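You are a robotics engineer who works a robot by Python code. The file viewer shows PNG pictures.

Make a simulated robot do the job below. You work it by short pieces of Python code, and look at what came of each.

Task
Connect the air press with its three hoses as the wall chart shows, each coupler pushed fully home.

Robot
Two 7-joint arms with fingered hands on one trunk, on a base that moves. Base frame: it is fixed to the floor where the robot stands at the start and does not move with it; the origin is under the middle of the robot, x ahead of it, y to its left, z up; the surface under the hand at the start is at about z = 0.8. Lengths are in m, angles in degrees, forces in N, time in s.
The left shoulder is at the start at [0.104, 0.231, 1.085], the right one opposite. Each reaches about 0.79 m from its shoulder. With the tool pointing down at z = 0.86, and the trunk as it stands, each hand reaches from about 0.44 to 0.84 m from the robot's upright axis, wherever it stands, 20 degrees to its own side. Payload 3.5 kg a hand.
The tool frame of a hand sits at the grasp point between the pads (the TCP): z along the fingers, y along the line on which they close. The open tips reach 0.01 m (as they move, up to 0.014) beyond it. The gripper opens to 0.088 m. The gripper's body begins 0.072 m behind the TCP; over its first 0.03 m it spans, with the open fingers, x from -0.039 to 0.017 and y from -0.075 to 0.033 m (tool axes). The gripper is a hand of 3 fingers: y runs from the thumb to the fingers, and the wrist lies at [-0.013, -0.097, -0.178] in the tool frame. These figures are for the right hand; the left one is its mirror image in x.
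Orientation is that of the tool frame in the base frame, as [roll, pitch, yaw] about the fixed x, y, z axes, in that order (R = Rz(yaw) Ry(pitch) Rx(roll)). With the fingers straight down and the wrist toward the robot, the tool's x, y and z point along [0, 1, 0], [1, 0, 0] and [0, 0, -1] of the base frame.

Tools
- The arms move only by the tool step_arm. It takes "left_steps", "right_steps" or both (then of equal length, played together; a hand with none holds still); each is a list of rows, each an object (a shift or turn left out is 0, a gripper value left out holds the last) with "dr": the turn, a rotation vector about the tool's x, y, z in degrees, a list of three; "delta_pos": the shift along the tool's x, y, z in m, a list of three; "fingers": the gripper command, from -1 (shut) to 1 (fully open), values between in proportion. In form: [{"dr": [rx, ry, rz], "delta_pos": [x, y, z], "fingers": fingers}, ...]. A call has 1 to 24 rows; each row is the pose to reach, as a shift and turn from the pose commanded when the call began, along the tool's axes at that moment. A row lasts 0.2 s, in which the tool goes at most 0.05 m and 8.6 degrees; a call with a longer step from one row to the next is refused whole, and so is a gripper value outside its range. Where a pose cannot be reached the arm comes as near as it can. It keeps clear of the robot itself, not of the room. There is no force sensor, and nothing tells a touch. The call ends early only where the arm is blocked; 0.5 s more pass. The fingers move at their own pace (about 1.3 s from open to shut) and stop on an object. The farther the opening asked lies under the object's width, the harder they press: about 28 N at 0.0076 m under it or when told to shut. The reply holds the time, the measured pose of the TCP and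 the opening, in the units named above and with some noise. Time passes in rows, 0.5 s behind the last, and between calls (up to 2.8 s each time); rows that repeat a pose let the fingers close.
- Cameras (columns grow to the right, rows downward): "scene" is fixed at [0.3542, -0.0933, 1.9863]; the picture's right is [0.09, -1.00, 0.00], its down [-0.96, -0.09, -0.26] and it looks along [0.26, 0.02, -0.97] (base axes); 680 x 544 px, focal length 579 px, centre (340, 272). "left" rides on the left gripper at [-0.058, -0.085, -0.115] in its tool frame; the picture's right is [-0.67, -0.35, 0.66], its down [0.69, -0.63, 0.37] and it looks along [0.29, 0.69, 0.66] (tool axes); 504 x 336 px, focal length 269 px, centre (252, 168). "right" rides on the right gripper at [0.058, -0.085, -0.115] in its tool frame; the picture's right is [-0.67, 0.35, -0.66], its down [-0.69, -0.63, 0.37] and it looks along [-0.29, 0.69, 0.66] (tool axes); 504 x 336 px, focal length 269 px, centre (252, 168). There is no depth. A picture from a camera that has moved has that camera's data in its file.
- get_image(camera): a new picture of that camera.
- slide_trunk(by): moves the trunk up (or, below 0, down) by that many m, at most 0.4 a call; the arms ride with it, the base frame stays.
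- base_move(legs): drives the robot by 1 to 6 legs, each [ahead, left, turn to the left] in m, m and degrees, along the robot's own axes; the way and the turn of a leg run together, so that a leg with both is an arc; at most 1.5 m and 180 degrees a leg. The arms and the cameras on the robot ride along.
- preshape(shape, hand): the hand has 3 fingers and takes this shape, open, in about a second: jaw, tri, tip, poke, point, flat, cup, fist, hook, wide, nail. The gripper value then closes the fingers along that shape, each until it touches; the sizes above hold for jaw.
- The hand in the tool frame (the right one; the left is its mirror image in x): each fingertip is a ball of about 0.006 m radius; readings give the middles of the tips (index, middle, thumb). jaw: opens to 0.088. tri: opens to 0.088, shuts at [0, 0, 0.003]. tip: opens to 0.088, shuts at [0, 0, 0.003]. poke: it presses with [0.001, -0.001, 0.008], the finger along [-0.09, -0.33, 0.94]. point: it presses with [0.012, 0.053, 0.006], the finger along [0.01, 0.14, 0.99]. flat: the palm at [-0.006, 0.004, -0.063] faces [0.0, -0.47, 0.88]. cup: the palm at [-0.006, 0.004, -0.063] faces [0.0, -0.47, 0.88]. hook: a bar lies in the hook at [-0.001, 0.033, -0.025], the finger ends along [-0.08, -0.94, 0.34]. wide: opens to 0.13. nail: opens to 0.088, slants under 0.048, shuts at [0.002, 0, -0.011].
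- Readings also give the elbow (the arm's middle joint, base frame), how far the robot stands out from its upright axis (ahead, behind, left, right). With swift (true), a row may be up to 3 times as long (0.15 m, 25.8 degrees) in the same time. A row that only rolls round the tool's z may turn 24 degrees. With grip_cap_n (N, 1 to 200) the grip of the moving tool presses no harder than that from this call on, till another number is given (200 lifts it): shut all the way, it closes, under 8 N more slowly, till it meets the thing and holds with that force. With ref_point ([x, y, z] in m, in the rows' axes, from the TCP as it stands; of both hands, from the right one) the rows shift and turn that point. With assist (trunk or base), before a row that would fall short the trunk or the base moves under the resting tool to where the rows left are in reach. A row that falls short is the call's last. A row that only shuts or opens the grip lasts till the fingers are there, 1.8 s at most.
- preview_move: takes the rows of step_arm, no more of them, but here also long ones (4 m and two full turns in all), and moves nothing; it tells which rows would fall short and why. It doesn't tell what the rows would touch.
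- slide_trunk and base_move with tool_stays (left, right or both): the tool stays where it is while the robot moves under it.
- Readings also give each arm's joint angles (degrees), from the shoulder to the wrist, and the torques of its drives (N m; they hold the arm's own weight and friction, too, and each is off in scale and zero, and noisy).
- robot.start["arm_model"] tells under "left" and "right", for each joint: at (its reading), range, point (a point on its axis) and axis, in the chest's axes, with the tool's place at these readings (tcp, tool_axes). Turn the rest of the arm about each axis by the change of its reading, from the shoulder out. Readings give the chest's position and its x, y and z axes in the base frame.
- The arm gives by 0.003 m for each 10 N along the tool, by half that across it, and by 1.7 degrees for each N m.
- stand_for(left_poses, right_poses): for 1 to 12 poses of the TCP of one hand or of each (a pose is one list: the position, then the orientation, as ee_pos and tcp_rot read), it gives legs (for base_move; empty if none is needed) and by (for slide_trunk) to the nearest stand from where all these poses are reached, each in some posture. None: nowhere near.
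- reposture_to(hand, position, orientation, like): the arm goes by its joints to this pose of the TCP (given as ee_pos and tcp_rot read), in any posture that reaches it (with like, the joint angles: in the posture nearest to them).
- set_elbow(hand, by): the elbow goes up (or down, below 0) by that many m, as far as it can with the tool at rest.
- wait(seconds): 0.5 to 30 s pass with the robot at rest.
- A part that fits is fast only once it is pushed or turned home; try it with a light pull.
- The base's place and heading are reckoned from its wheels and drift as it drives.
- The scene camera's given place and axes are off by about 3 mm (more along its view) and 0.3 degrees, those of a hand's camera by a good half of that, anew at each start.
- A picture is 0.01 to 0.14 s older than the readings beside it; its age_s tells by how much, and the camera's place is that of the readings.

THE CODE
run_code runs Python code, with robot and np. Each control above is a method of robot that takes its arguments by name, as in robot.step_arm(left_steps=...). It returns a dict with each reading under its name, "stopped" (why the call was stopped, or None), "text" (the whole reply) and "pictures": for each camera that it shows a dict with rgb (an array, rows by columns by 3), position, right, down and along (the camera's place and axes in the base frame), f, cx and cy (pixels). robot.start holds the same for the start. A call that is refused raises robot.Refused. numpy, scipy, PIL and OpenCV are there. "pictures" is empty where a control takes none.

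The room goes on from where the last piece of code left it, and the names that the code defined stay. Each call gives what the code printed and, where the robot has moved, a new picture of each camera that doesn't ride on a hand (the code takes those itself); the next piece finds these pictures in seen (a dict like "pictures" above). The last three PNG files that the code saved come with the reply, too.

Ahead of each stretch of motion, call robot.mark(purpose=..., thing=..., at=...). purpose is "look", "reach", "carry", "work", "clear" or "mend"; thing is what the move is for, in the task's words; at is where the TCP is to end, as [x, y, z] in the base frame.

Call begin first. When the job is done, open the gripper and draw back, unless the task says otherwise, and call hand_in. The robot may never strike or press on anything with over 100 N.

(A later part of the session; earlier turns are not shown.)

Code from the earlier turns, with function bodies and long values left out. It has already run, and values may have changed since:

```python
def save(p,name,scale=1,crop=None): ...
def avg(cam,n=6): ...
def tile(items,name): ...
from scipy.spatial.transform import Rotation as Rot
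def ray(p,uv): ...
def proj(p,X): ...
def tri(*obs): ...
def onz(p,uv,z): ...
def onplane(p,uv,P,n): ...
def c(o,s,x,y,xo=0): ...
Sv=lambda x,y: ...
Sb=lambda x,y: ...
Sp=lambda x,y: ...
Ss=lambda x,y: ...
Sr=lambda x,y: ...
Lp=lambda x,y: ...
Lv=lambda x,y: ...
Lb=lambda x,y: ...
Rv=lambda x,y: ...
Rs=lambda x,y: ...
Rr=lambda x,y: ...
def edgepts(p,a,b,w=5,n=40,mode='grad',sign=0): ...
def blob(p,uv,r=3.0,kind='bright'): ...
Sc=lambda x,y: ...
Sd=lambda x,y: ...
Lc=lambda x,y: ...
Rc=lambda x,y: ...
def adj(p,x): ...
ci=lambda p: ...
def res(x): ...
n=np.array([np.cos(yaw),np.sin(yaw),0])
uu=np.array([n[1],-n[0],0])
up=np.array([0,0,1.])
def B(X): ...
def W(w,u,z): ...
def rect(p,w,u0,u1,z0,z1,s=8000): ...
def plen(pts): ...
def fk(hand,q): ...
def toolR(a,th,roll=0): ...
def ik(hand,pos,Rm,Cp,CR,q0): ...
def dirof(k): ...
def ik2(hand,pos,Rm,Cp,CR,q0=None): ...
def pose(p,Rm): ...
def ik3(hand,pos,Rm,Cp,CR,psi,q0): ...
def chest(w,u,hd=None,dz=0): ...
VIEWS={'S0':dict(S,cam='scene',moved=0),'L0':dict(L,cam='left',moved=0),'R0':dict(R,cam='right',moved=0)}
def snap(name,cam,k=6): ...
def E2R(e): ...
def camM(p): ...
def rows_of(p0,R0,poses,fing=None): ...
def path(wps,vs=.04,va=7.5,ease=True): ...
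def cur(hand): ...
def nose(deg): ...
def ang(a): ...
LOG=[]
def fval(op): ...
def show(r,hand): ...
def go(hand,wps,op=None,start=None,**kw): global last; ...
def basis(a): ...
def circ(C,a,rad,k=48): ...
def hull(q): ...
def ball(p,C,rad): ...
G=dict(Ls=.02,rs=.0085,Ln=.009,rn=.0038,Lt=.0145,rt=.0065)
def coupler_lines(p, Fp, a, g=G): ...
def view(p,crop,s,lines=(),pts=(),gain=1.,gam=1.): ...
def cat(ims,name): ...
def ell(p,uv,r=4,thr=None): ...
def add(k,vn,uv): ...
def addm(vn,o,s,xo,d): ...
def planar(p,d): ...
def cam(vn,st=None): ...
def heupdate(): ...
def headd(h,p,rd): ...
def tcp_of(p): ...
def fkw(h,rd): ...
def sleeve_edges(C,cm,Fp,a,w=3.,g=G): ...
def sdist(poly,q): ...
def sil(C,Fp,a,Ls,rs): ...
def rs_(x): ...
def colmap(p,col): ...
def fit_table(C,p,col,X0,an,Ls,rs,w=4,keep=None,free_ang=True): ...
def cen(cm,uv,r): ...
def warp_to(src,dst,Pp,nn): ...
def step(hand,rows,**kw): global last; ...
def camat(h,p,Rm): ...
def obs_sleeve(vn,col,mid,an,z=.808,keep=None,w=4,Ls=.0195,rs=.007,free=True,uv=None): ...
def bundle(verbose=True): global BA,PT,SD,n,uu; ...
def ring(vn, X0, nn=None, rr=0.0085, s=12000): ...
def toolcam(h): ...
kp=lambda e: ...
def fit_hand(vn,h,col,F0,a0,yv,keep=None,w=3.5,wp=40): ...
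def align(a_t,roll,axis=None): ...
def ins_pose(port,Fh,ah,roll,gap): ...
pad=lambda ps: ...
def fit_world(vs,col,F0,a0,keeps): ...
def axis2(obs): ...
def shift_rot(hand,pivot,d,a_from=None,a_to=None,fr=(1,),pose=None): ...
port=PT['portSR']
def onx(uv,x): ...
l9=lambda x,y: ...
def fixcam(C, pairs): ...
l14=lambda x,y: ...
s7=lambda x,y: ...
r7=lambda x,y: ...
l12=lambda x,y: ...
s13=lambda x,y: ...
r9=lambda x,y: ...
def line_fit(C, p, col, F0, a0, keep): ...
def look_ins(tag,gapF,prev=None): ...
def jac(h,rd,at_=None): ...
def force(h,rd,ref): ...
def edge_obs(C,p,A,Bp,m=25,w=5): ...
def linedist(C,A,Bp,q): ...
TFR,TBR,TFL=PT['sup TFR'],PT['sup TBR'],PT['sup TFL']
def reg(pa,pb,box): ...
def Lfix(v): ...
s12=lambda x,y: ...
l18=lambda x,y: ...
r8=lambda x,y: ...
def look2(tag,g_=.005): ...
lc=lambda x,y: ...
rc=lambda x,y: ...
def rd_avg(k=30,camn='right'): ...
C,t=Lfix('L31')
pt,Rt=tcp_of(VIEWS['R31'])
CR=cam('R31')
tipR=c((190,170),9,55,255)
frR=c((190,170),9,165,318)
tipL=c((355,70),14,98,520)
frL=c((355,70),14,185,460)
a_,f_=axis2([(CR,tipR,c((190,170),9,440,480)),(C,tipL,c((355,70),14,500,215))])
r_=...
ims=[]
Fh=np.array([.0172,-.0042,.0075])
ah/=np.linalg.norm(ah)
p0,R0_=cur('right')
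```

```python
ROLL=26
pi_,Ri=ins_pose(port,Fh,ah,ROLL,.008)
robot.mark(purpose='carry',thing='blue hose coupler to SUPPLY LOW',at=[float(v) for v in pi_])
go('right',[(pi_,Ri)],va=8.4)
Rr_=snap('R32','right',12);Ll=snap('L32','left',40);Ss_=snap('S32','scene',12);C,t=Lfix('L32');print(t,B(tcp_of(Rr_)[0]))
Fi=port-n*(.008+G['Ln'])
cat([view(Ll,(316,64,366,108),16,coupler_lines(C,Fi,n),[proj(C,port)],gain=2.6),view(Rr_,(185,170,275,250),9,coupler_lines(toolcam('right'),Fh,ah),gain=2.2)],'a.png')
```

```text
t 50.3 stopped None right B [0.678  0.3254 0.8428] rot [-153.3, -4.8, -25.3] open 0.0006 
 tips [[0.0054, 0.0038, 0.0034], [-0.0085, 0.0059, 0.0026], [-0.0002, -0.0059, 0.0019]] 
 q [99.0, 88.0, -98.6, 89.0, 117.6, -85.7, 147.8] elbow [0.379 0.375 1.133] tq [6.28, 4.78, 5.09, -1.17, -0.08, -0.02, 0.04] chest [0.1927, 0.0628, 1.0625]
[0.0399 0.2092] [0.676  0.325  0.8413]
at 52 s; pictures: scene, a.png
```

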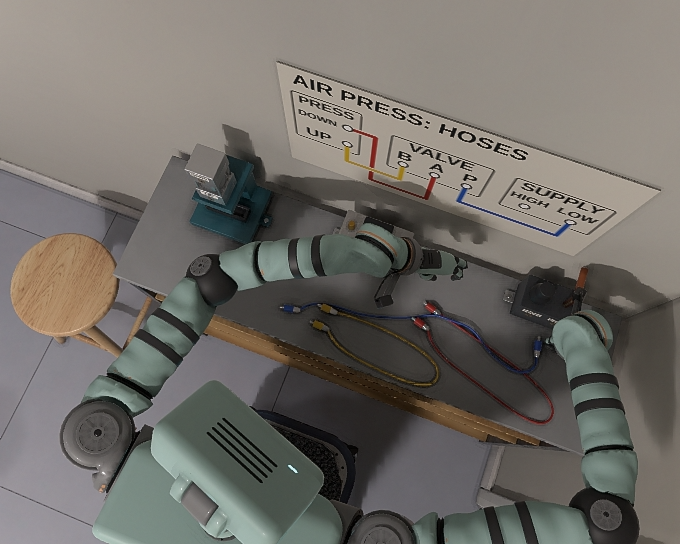

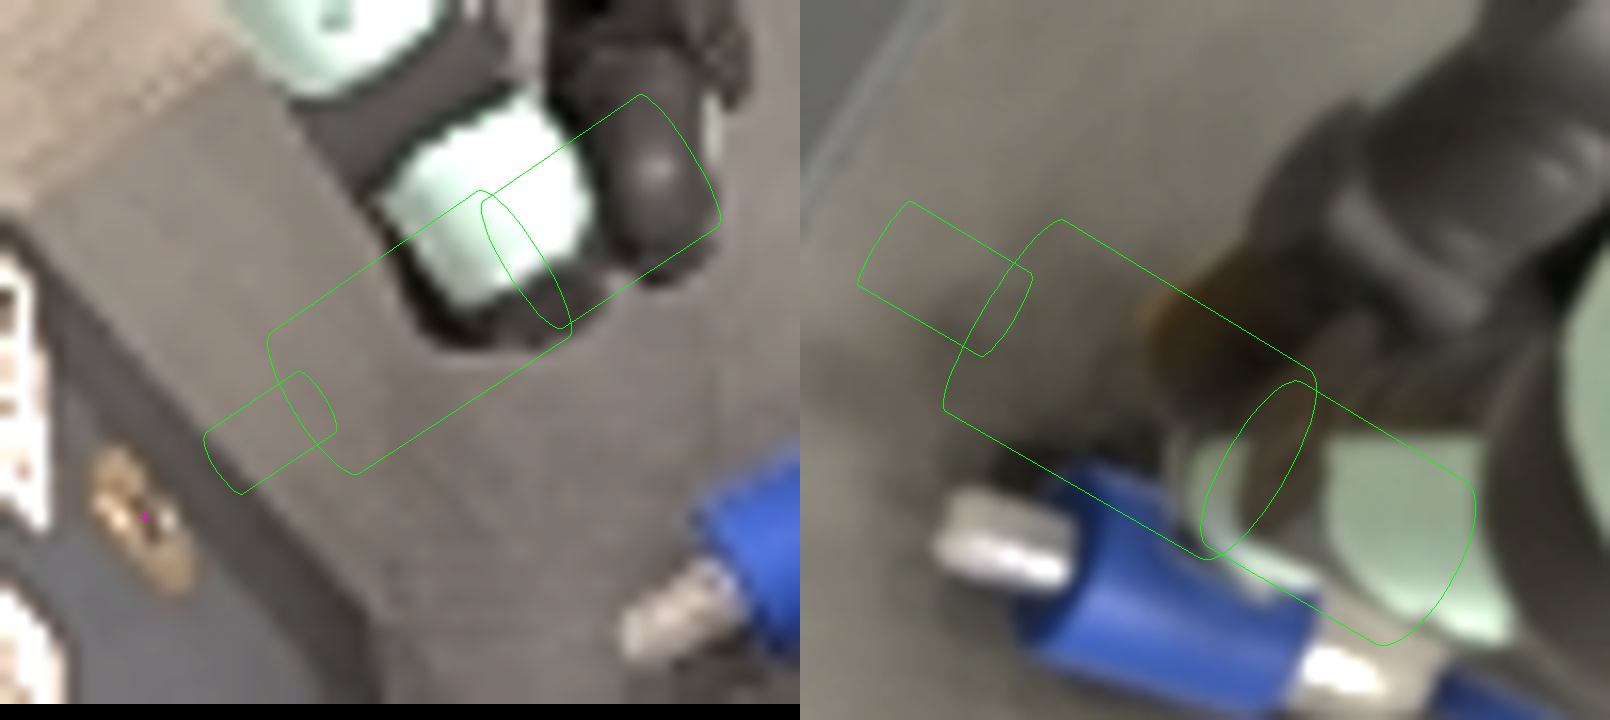

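```python
ims=[];ims2=[]
for vn,g_ in [('L22',.0135),('L23',.0105),('L24',.0078),('L25',.005),('L26',.005),('L27',.0145)]:
    C,t=Lfix(vn)
    ims.append(view(VIEWS[vn],(312,62,362,108),12,coupler_lines(C,port-n*g_,n)[:2],[proj(C,port)],gain=2.6))
cat(ims[:3],'a.png');cat(ims[3:],'b.png')
cat([view(VIEWS[v],(520,290,610,380),7,gain=2) for v in ('S25','S26','S27')],'c.png')
```

```text
at 52 s; pictures: a.png, b.png, c.png
```

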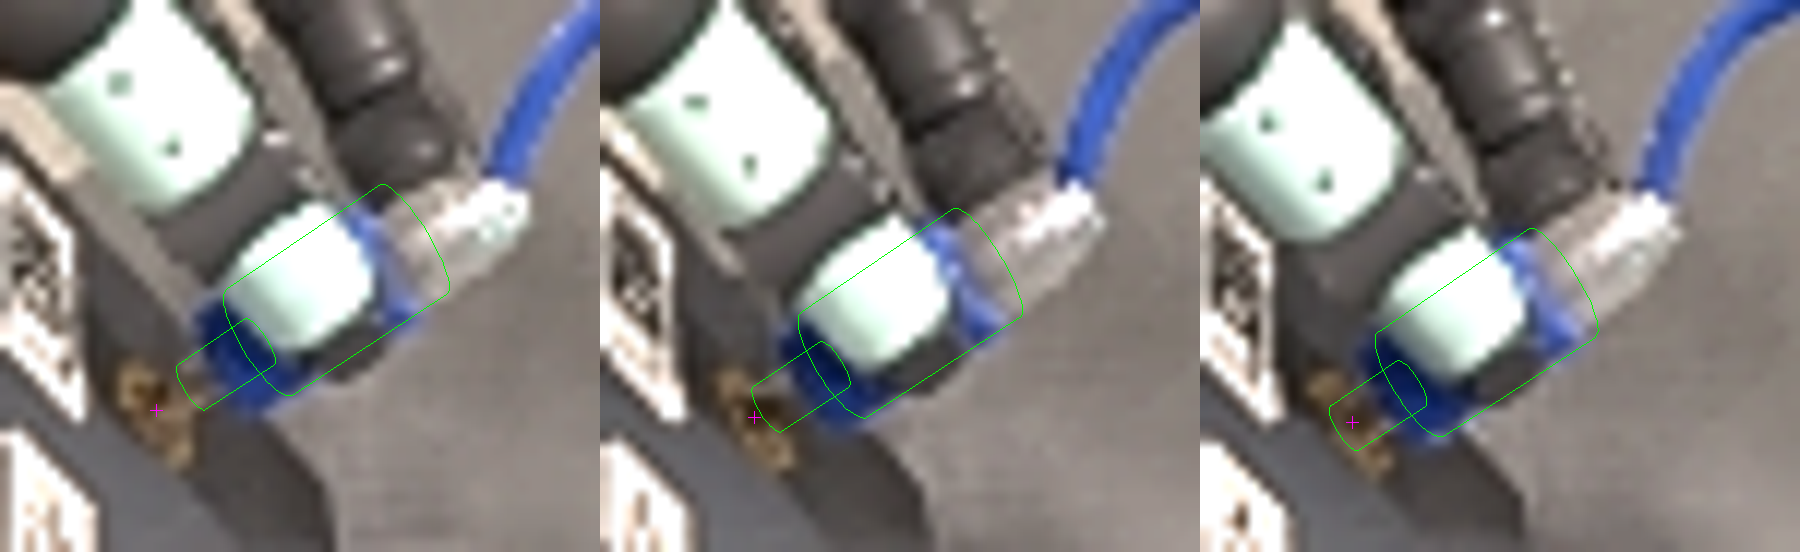

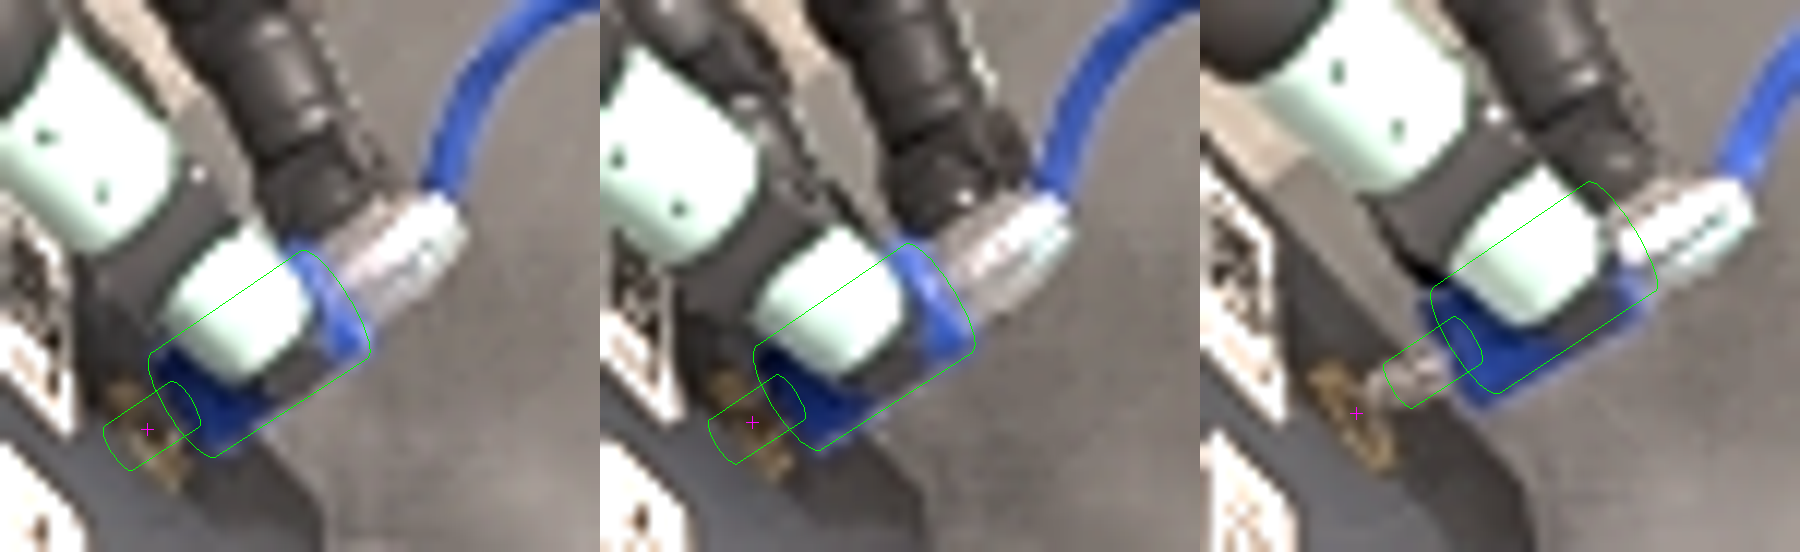

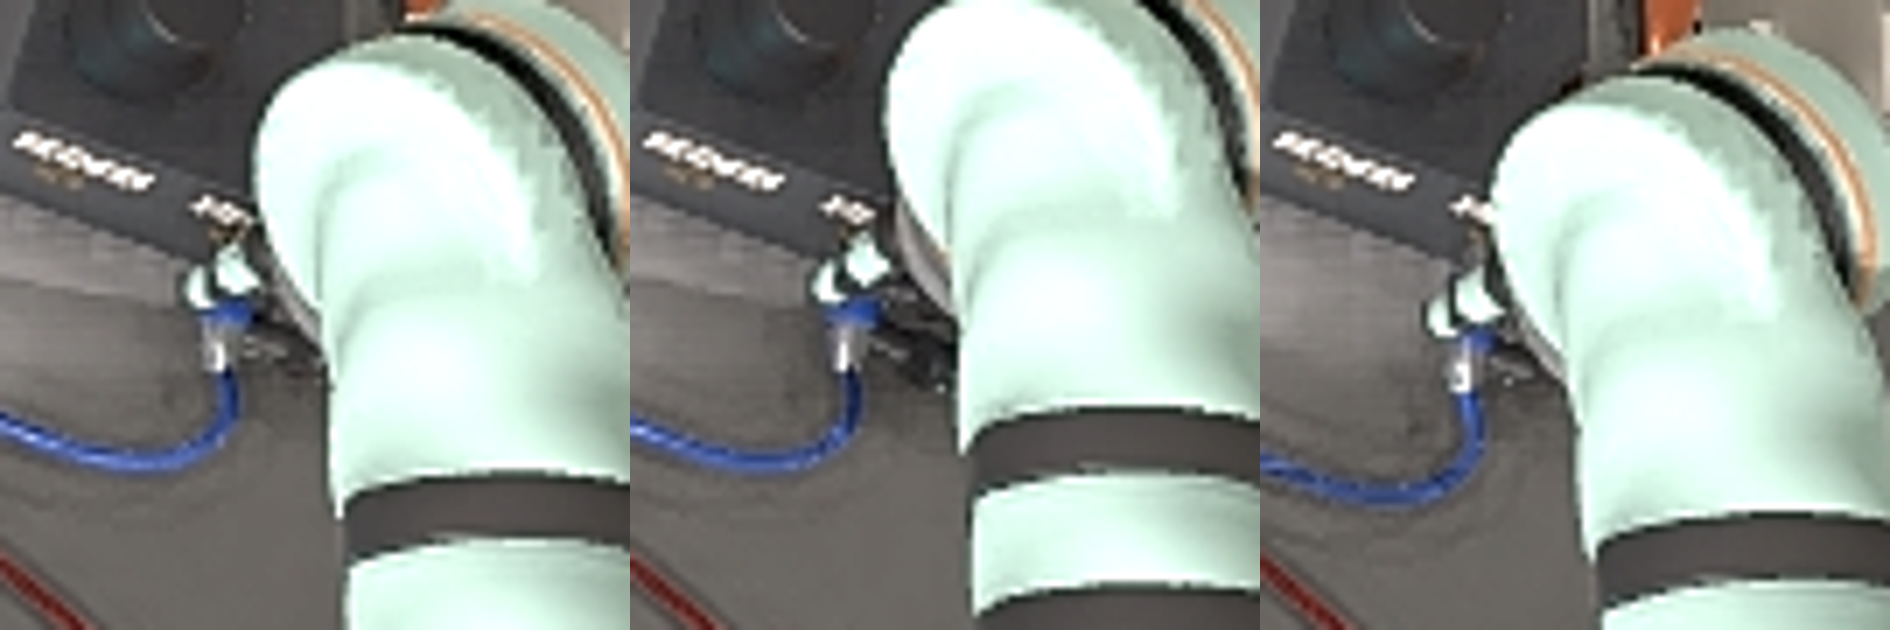

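```python
CRv=cam('R32');CLv,t=Lfix('L32')
tipR=c((185,170),9,945,525,800);frR=c((185,170),9,1060,555,800)
cat([view(VIEWS['L32'],(345,70,405,120),14,gain=2.2),view(VIEWS['R32'],(190,205,290,275),9,gain=2.2)],'a.png')
```

```text
at 52 s; pictures: a.png
```

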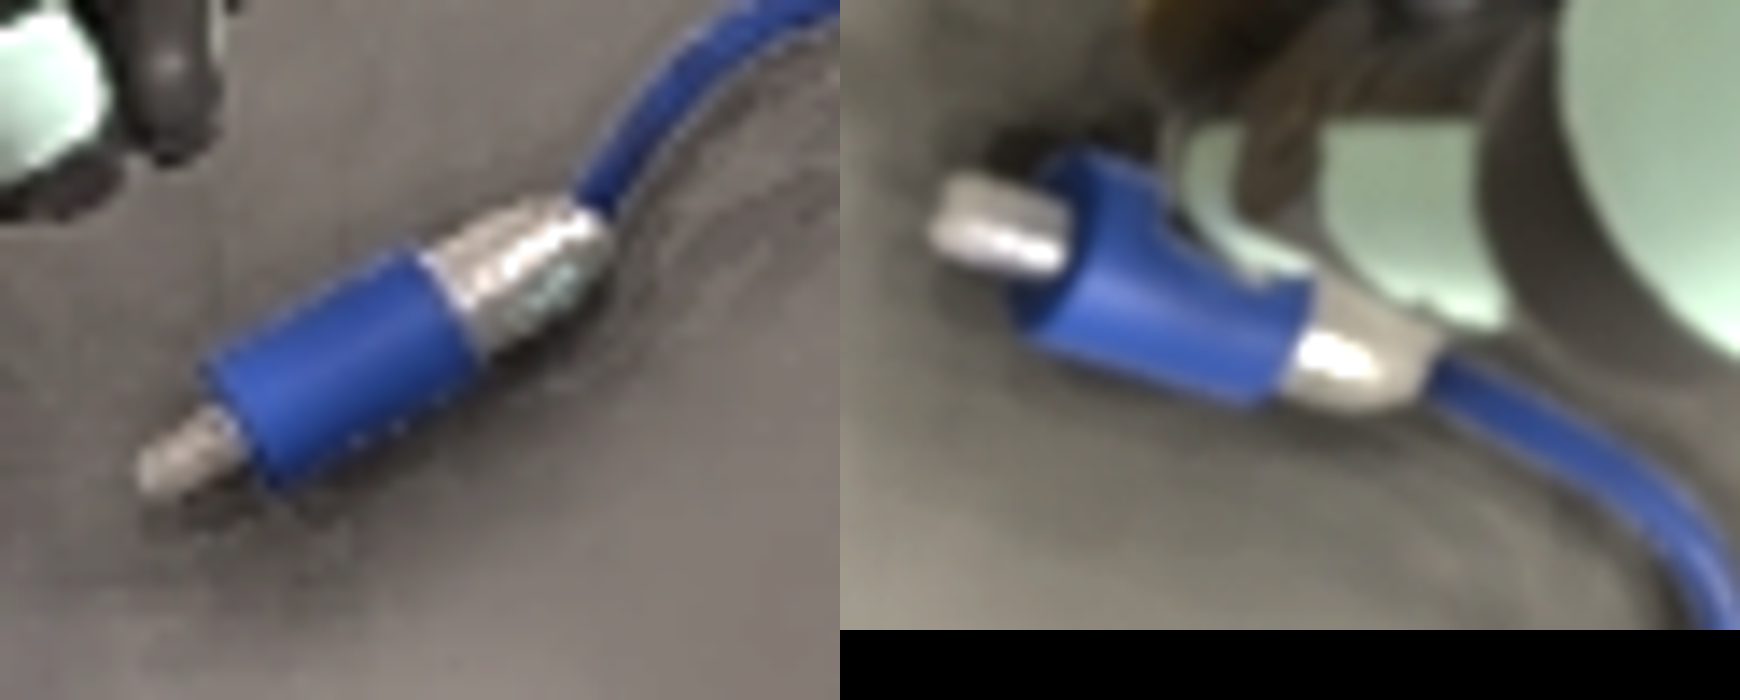

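```python
oL=(345,70);oR=(190,205)
tipL=c(oL,14,143,478);tailL=c(oL,14,594,216);frL=c(oL,14,238,430)
tipR=c(oR,9,945,215,840);tailR=c(oR,9,1440,378,840);frR=c(oR,9,1058,243,840)
for a_,b_ in((tipR,tipL),(frR,frL),(tailR,tailL)):
    X,rs_=tri((CRv,a_),(CLv,b_));print(B(X),rs_)
a_,f_=axis2([(CRv,tipR,tailR),(CLv,tipL,tailL)]);print(B(a_),ang(a_),np.degrees(np.arcsin(a_[2])))
Fw_=tri((CRv,frR),(CLv,frL))[0]
cat([view(VIEWS['L32'],(345,70,405,120),14,coupler_lines(CLv,Fw_,a_),gain=2.2),view(VIEWS['R32'],(190,205,290,275),9,coupler_lines(CRv,Fw_,a_),gain=2.2)],'a.png')
```

```text
[0.6852 0.3082 0.8143] [array([-0.2, -0. ]), array([ 0.1, -0.1])]
[0.6765 0.3104 0.812 ] [array([-0.5, -0. ]), array([ 0.2, -0.2])]
[0.6433 0.3158 0.8087] [array([-1.1, -0.1]), array([ 0.3, -0.6])]
[ 0.973  -0.1807  0.1438] 10.522910169738982 8.26943812976659
at 52 s; pictures: a.png
```

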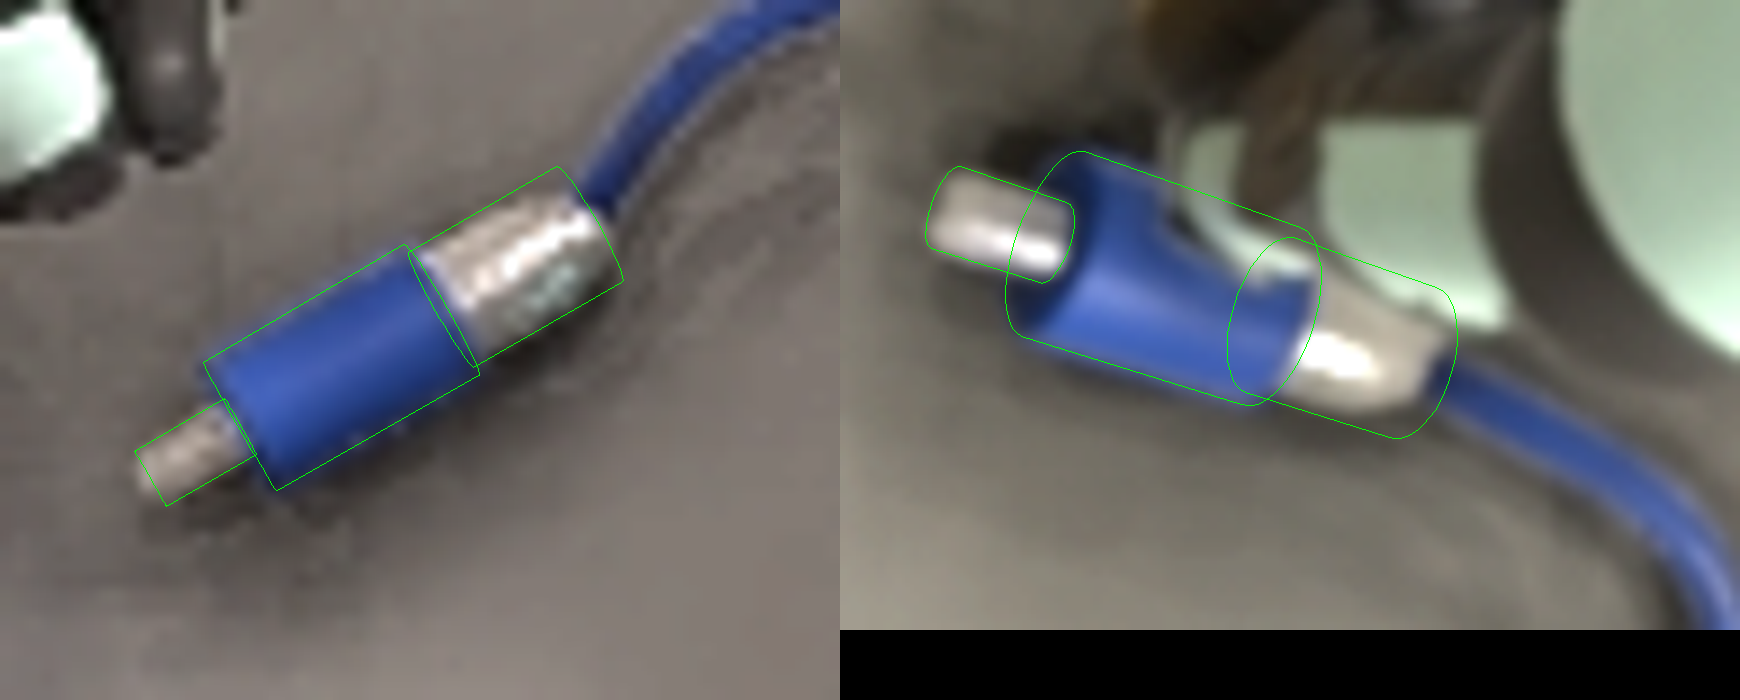

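```python
aw=a_.copy()
Rg=toolR(nose(10.5),7);pg=Fw_-Rg@np.array([.012,0,.002]);pg[2]=.8106;print(B(pg))
robot.mark(purpose='mend',thing='blue hose coupler for SUPPLY LOW',at=[float(v) for v in pg])
p0,R0_=cur('right')
go('right',[(pg+up*.02,Rg),(pg,Rg)],op=.025,vs=.02,va=8)
Rr_=snap('R33','right',12)
pt,Rt=tcp_of(Rr_);F0=Rt.T@(Fw_-pt);a0=Rt.T@aw;print(B(pt),F0,a0)
Ll=snap('L33','left',24);CLv,t=Lfix('L33')
cat([view(Rr_,(190,170,290,260),9,coupler_lines(toolcam('right'),F0,a0),gain=2.2),view(Ll,(345,70,405,120),14,coupler_lines(CLv,Fw_,aw),gain=2.2)],'a.png')
```

```text
[0.6645 0.3126 0.8106]
t 53.5 stopped None right B [0.6638 0.3119 0.8113] rot [179.9, -6.8, -5.1] open 0.0238 
 tips [[0.0044, 0.0179, 0.0041], [-0.0095, 0.0183, 0.0027], [-0.0003, -0.0193, 0.0015]] 
 q [97.8, 82.3, -104.4, 104.6, 88.6, -94.1, 163.5] elbow [0.402 0.363 1.125] tq [5.48, 3.48, 4.24, -0.68, 0.04, 0.02, -0.03] chest [0.1887, 0.0658, 1.0673]
[0.6621 0.3134 0.8101] [ 0.0149 -0.0003 -0.0002] [ 0.9996 -0.002  -0.0282]
at 54 s; pictures: scene, a.png
```

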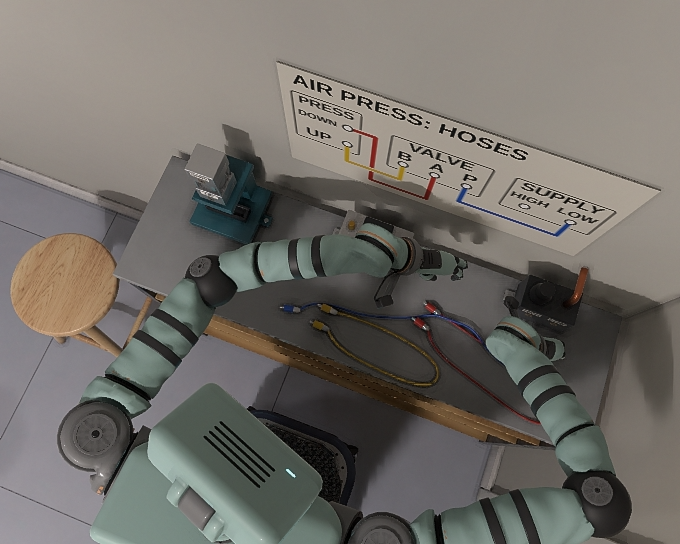

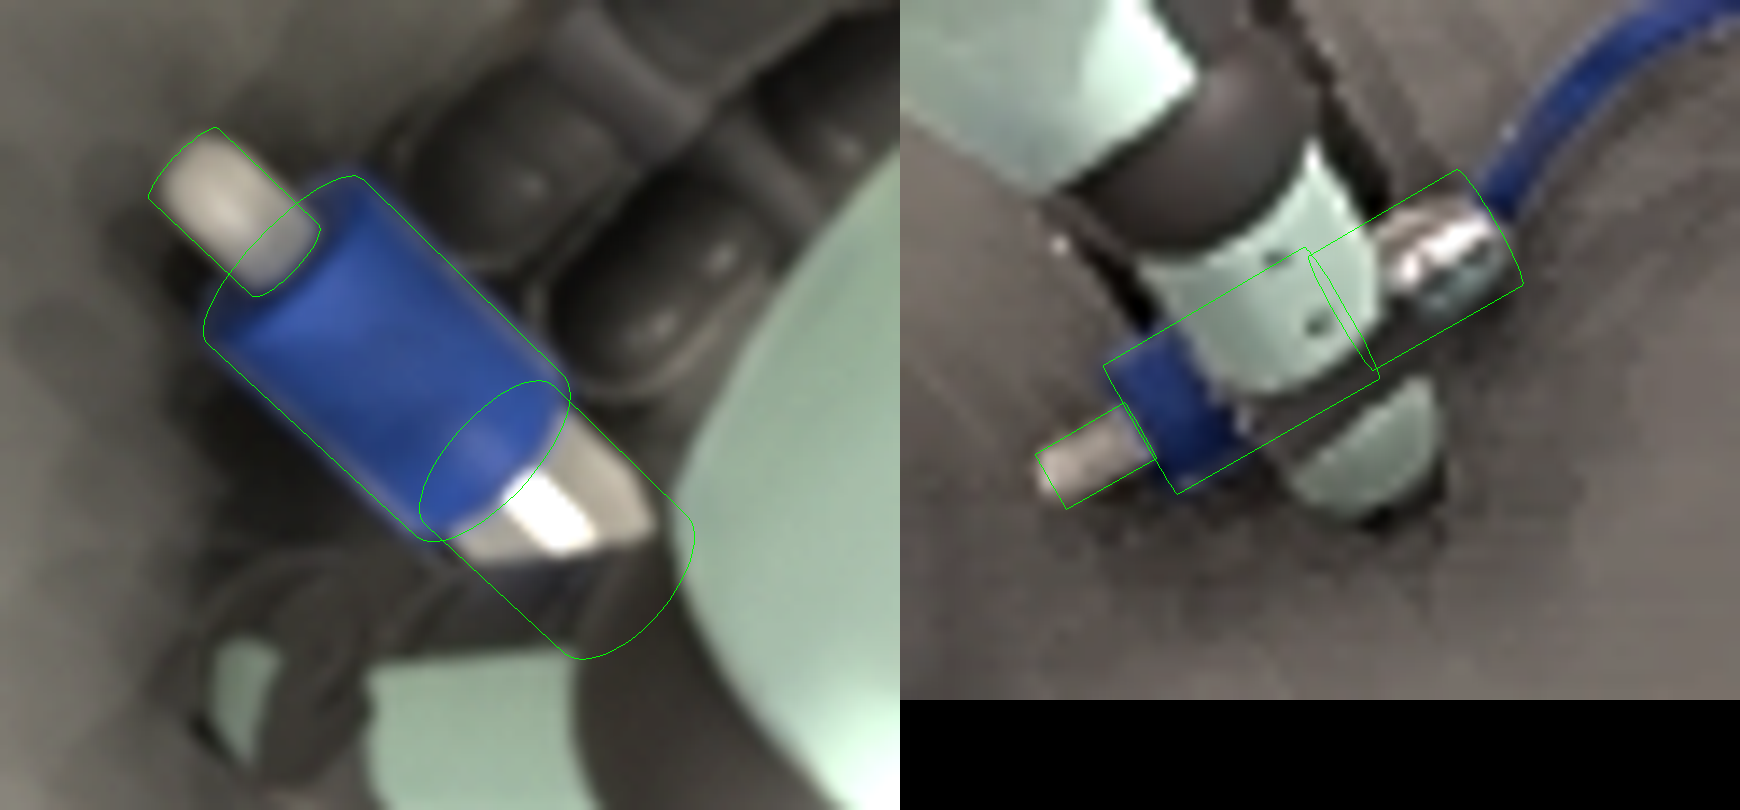

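```python
rows=[{'delta_pos':[.0023,0,.0004],'fingers':-1}]*3
step('right',rows,grip_cap_n=5)
Rr_=snap('R34','right',12)
Fh,ah,e=fit_hand('R34','right','b',F0-[.002,0,0],a0,-0.0005)
Ll=snap('L34','left',24);CLv,t=Lfix('L34');pt,Rt=tcp_of(Rr_);print(B(pt))
cat([view(Rr_,(190,170,290,260),9,coupler_lines(toolcam('right'),Fh,ah),gain=2.2),view(Ll,(345,70,405,120),14,coupler_lines(CLv,pt+Rt@Fh,Rt@ah),gain=2.2)],'a.png')
```

```text
t 54.6 stopped None right B [0.6668 0.3123 0.8118] rot [179.9, -6.6, -5.2] open 0.0101 
 tips [[0.0048, 0.0093, 0.0054], [-0.0085, 0.0104, 0.0025], [0.0008, -0.013, 0.0028]] 
 q [97.7, 81.9, -104.2, 103.9, 88.8, -94.0, 163.1] elbow [0.403 0.362 1.128] tq [5.58, 3.89, 4.29, -0.88, -0.05, -0.12, 0.04] chest [0.1886, 0.0659, 1.0672]
R34 F [ 0.0112 -0.0006  0.0063] a [ 0.9775 -0.0121  0.2104] at x=0 [ 0.     -0.0005  0.0039] res 0.33
[0.6646 0.3126 0.8109]
at 55 s; pictures: scene, a.png
```

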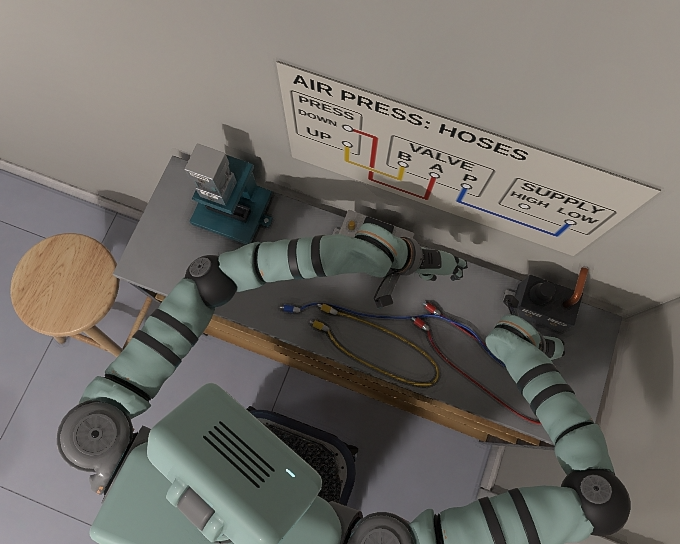

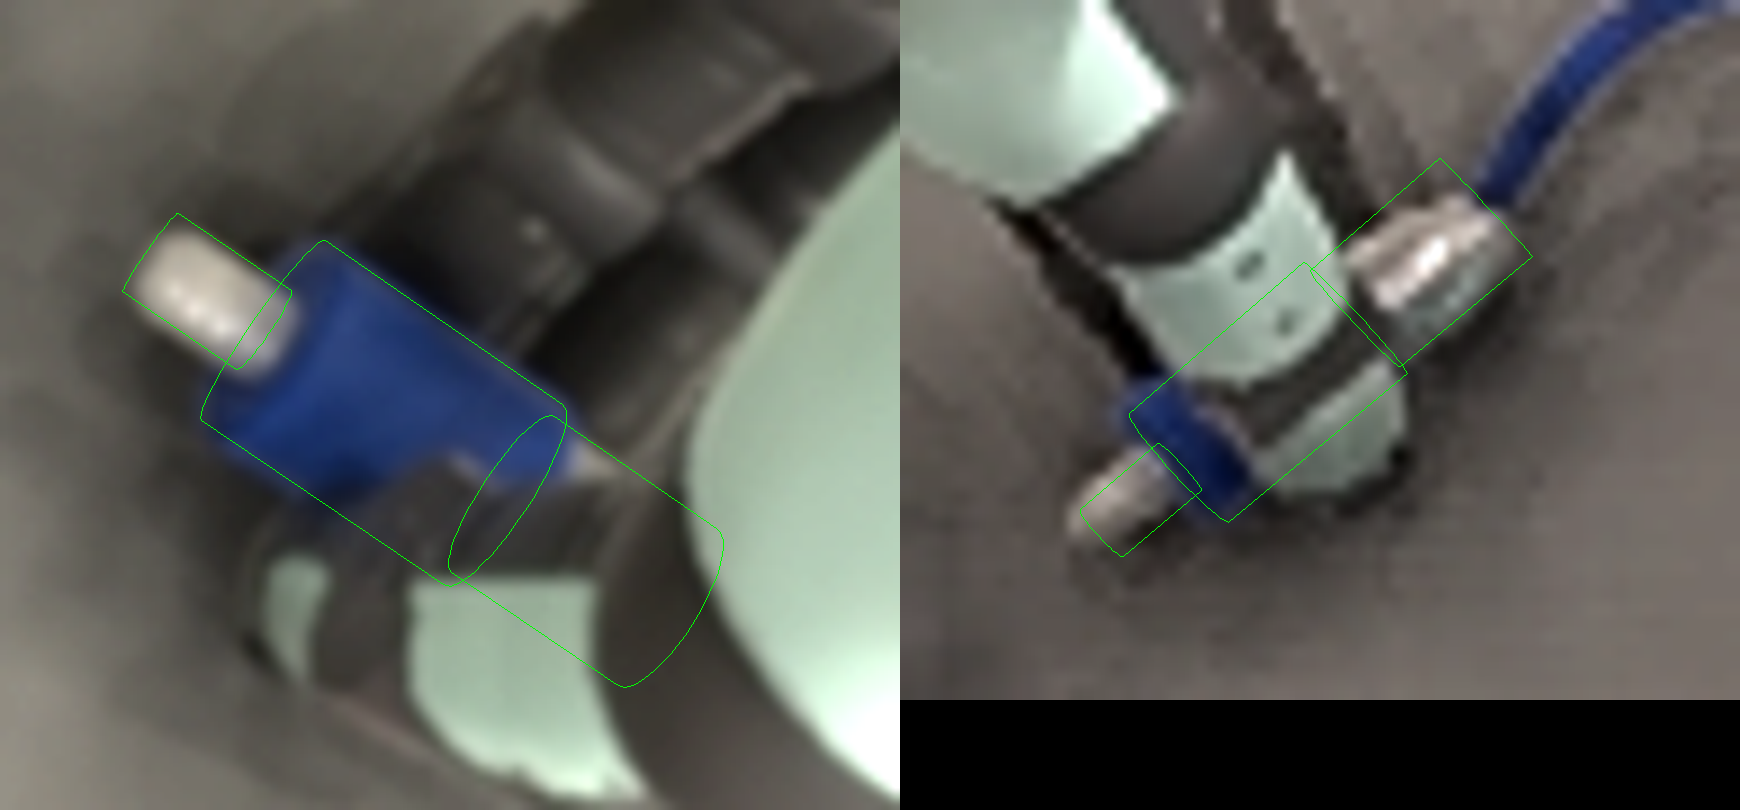

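```python
CRv=cam('R34')
tipL=c(oL,14,1080,522,900);tailL=c(oL,14,1490,210,900);frL=c(oL,14,1168,458,900)
oR=(190,170)
tipR=c(oR,9,155,255);frR=c(oR,9,262,335)
for a_,b_ in((tipR,tipL),(frR,frL)):
    X,rs_=tri((CRv,a_),(CLv,b_));print(B(X),Rt.T@(X-pt),rs_)
Fx,ax,e=line_fit(CRv,VIEWS['R34'],'b',pt+Rt@Fh,Rt@ah,None)
a_,f_=axis2([(CRv,proj(CRv,Fx),proj(CRv,Fx-ax*.02)),(CLv,tipL,tailL)]);print(B(a_),ang(a_),np.degrees(np.arcsin(a_[2])),Rt.T@a_)
for w_ in(.6765,.665): print(B(f_(w_)),Rt.T@(f_(w_)-pt))
```

```text
[0.6847 0.305  0.8098] [ 0.0208 -0.0039  0.0035] [array([0.1, 0. ]), array([-0.,  0.])]
[0.6761 0.3077 0.8088] [ 0.0119 -0.0028  0.0035] [array([0.6, 0. ]), array([-0.1,  0.3])]
[ 0.9399 -0.3321  0.0787] 19.461084558930377 4.5142323169589185 [ 0.9869 -0.1578  0.0346]
[0.6765 0.3067 0.8099] [ 0.0126 -0.0036  0.0024]
[0.665  0.3108 0.809 ] [ 0.0005 -0.0017  0.002 ]
at 55 s; pictures: none, as the robot has not moved
```

```python
Fh=np.array([.0118,-.0026,.0036]);ah=np.array([.99,-.10,.09]);ah/=np.linalg.norm(ah)
pi_,Ri=ins_pose(port,Fh,ah,ROLL,.007)
robot.mark(purpose='carry',thing='blue hose coupler to SUPPLY LOW',at=[float(v) for v in pi_])
go('right',[(pi_+up*.0008,Ri)],va=8.4)
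Rr_=snap('R35','right',12);Ll=snap('L35','left',40);Ss_=snap('S35','scene',12);CLv,t=Lfix('L35');print(t,B(tcp_of(Rr_)[0]),B(pi_))
Fi=port-n*(.007+G['Ln'])
cat([view(Ll,(316,64,366,108),16,coupler_lines(CLv,Fi,n),[proj(CLv,port)],gain=2.6),view(Rr_,(185,170,275,250),9,coupler_lines(toolcam('right'),Fh,ah),gain=2.2)],'a.png')
```

```text
t 56.4 stopped None right B [0.6846 0.3262 0.8412] rot [-153.6, -2.6, -23.2] open 0.0093 
 tips [[0.0048, 0.0093, 0.0054], [-0.0088, 0.0117, 0.0031], [-0.0003, -0.0134, 0.0018]] 
 q [96.8, 84.7, -96.9, 84.2, 119.7, -87.8, 144.2] elbow [0.391 0.368 1.128] tq [6.5, 4.67, 5.1, -1.29, -0.08, -0.08, 0.02] chest [0.189, 0.0654, 1.0671]
[0.03   0.2875] [0.682  0.3261 0.8399] [0.6845 0.3248 0.8429]
at 56 s; pictures: scene, a.png
```

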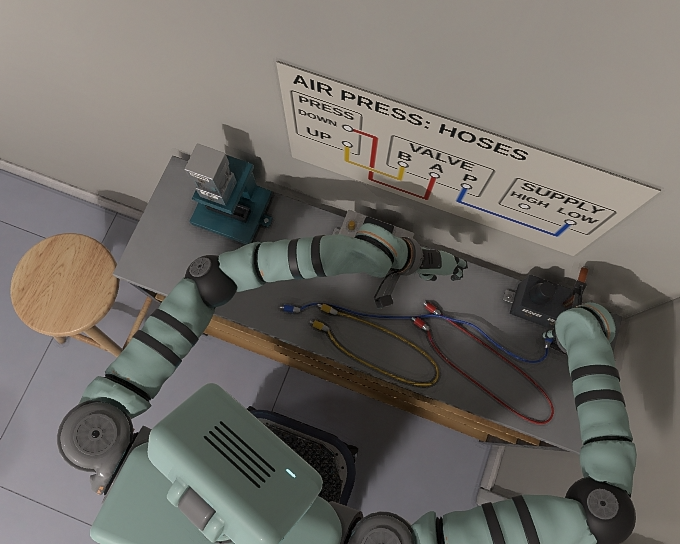

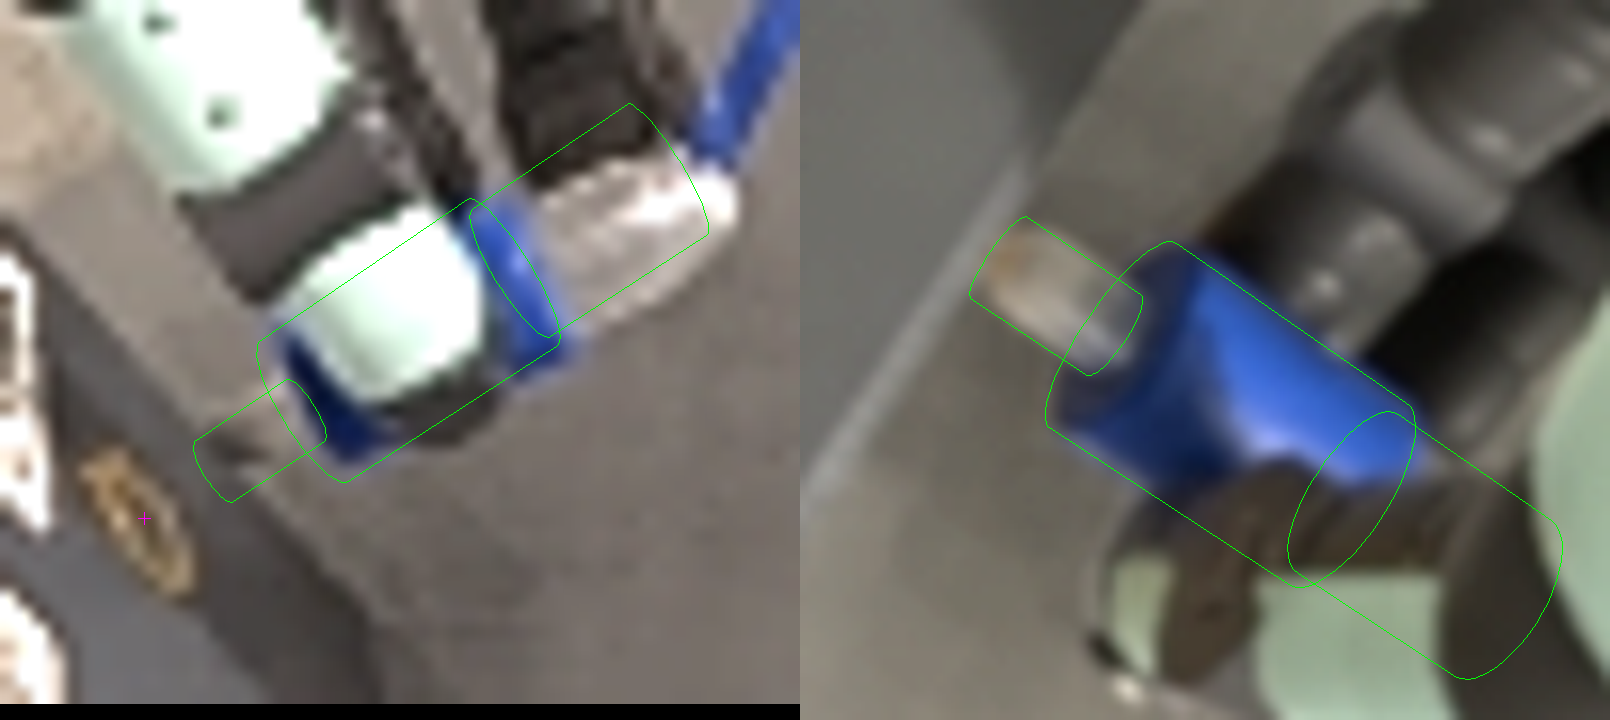

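```python
CRv=cam('R35');print(B(TFR),proj(CRv,TFR),[k for k in PT],B(CRv['position']))
cat([view(VIEWS['R35'],(0,0,504,336),3,gain=2.0,pts=[proj(CRv,X) for k,X in PT.items() if (X-CRv['position'])@CRv['along']>.02])],'a.png')
print({k:B(v).round(4).tolist() for k,v in PT.items()})
```

```text
[0.7136 0.35   0.8785] [243.8452 136.9685] ['valve TFL', 'valve TFR', 'valve TBR', 'valve TBL', 'valve BFL', 'valve BFR', 'knobL', 'knobR', 'portB', 'portA', 'portP', 'pressUP', 'pressDN', 'press top FR', 'press top BR', 'press base FR', 'press base FL', 'press bolt', 'press plate FR', 'ch corner', 'ch y1', 'ch r1', 'ch y2', 'ch r2', 'ch b1', 'ch B', 'ch A', 'ch P', 'ch box', 'ch DN', 'ch UP', 'ch HI', 'ch LO', 'press base BR', 'press plate BR', 'sup BFL', 'sup TBL', 'b1 mid', 'b2 mid', 'y1 mid', 'r1 mid', 'r2 mid', 'b1n mid', 'portSL', 'portSR', 'sup BFR', 'sup TFL', 'sup TFR', 'c front', 'c tip', 'sup TBR'] [0.7368 0.3067 0.9857]
{'valve TFL': [0.713, -0.1446, 0.8768], 'valve TFR': [0.7131, -0.0032, 0.8768], 'valve TBR': [0.7818, -0.0025, 0.8767], 'valve TBL': [0.7805, -0.1452, 0.8769], 'valve BFL': [0.7129, -0.1443, 0.8026], 'valve BFR': [0.713, -0.0032, 0.8017], 'knobL': [0.7469, -0.1258, 0.9018], 'knobR': [0.7471, -0.022, 0.9019], 'portB': [0.7122, -0.1217, 0.8397], 'portA': [0.7123, -0.0738, 0.8397], 'portP': [0.7123, -0.0258, 0.8397], 'pressUP': [0.6861, -0.3984, 0.9364], 'pressDN': [0.6861, -0.3984, 1.0188], 'press top FR': [0.6832, -0.369, 1.051], 'press top BR': [0.7379, -0.3673, 1.051], 'press base FR': [0.656, -0.3246, 0.8161], 'press base FL': [0.6564, -0.4622, 0.8162], 'press bolt': [0.7198, -0.3121, 0.807], 'press plate FR': [0.6734, -0.3513, 0.93], 'ch corner': [0.8086, -0.2736, 0.9699], 'ch y1': [0.8086, -0.1618, 1.0372], 'ch r1': [0.8086, -0.1147, 0.9956], 'ch y2':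 [0.8086, -0.0611, 1.0372], 'ch r2': [0.8086, -0.0052, 0.9958], 'ch b1': [0.8086, 0.0507, 1.032], 'ch B': [0.8085, -0.0614, 1.0964], 'ch A': [0.8087, -0.0056, 1.0964], 'ch P': [0.8087, 0.0505, 1.0964], 'ch box': [0.8086, -0.2555, 1.0739], 'ch DN': [0.8086, -0.1622, 1.153], 'ch UP': [0.8086, -0.1622, 1.0988], 'ch HI': [0.8085, 0.1508, 1.0972], 'ch LO': [0.8086, 0.2292, 1.0973], 'press base BR': [0.7838, -0.3256, 0.816], 'press plate BR': [0.7824, -0.3532, 0.9295], 'sup BFL': [0.7134, 0.2425, 0.8023], 'sup TBL': [0.7812, 0.2432, 0.876], 'b1 mid': [0.5843, -0.2748, 0.8086], 'b2 mid': [0.5487, -0.2571, 0.8087], 'y1 mid': [0.5849, -0.1195, 0.8087], 'r1 mid': [0.6635, 0.0829, 0.8086], 'r2 mid': [0.6257, 0.071, 0.8086], 'b1n mid': [0.5895, -0.2364, 0.8086], 'portSL': [0.7125, 0.2702, 0.8413], 'portSR': [0.7125, 0.3224, 0.8413], 'sup BFR': [0.7134, 0.3499, 0.8022], 'sup TFL': [0.7137, 0.2425, 0.8784], 'sup TFR': [0.7136, 0.35, 0.8785], 'c front': [0.6867, 0.3234, 0.8385], 'c tip': [0.6959, 0.3237, 0.8371], 'sup TBR': [0.782, 0.3498, 0.8785]}
at 56 s; pictures: a.png
```

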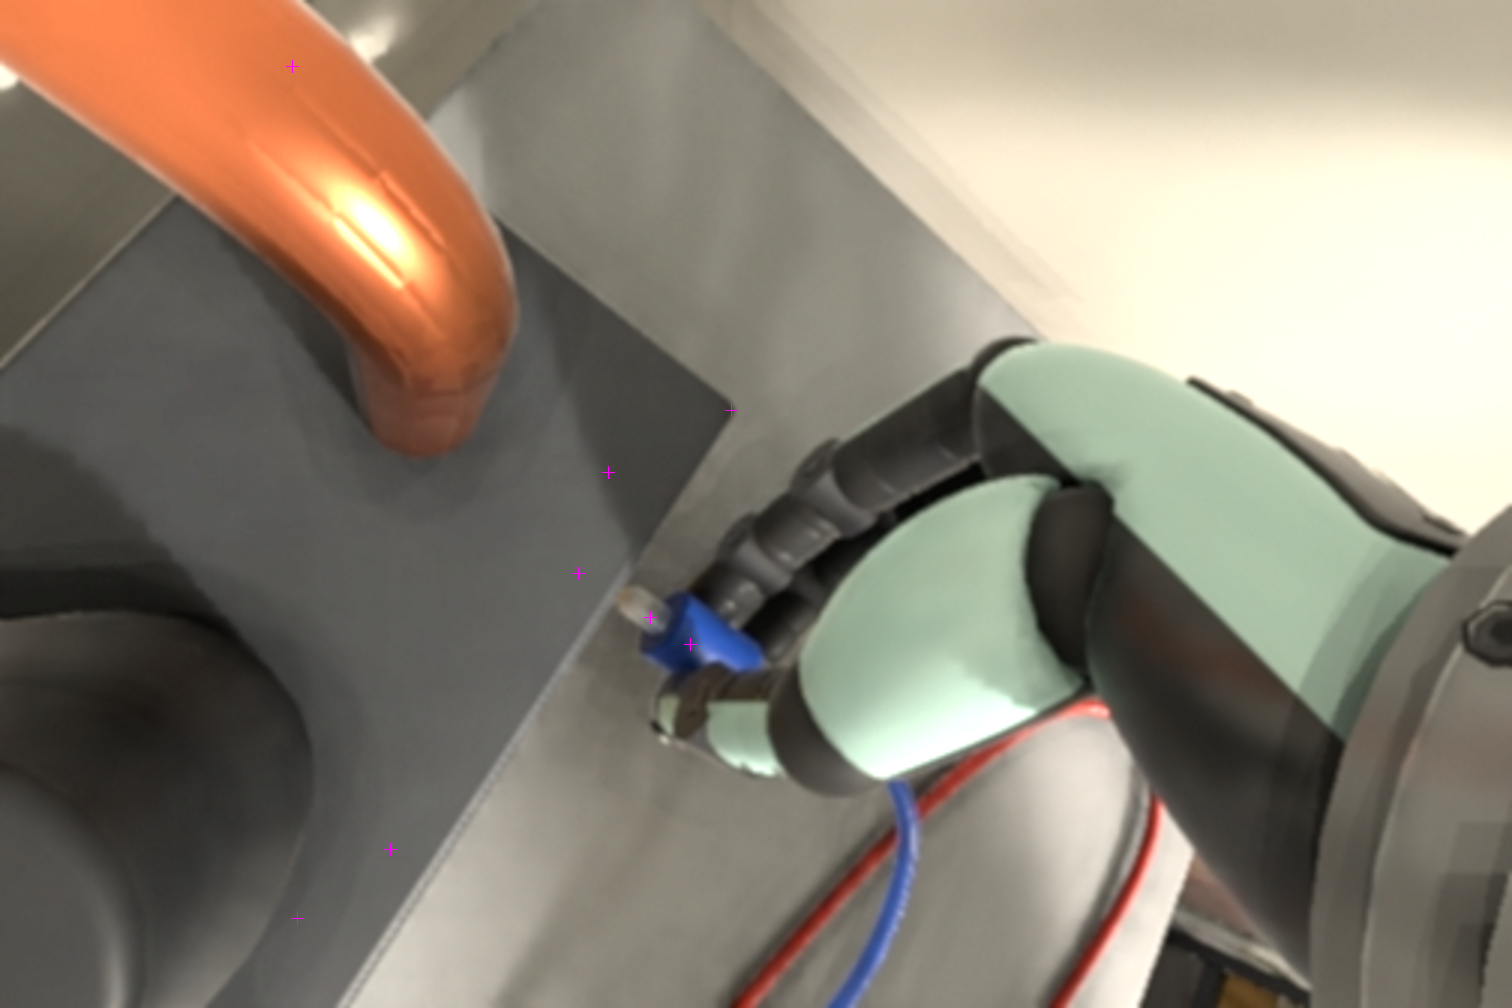

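```python
edges=[proj(CRv,np.array([TFR+n*.02,TFR,TFR-uu*.02]))]
cat([view(VIEWS['R35'],(228,120,262,154),20,edges,gain=2.4),view(VIEWS['L35'],(322,66,368,104),20,gain=2.6)],'a.png')
```

```text
at 56 s; pictures: a.png
```

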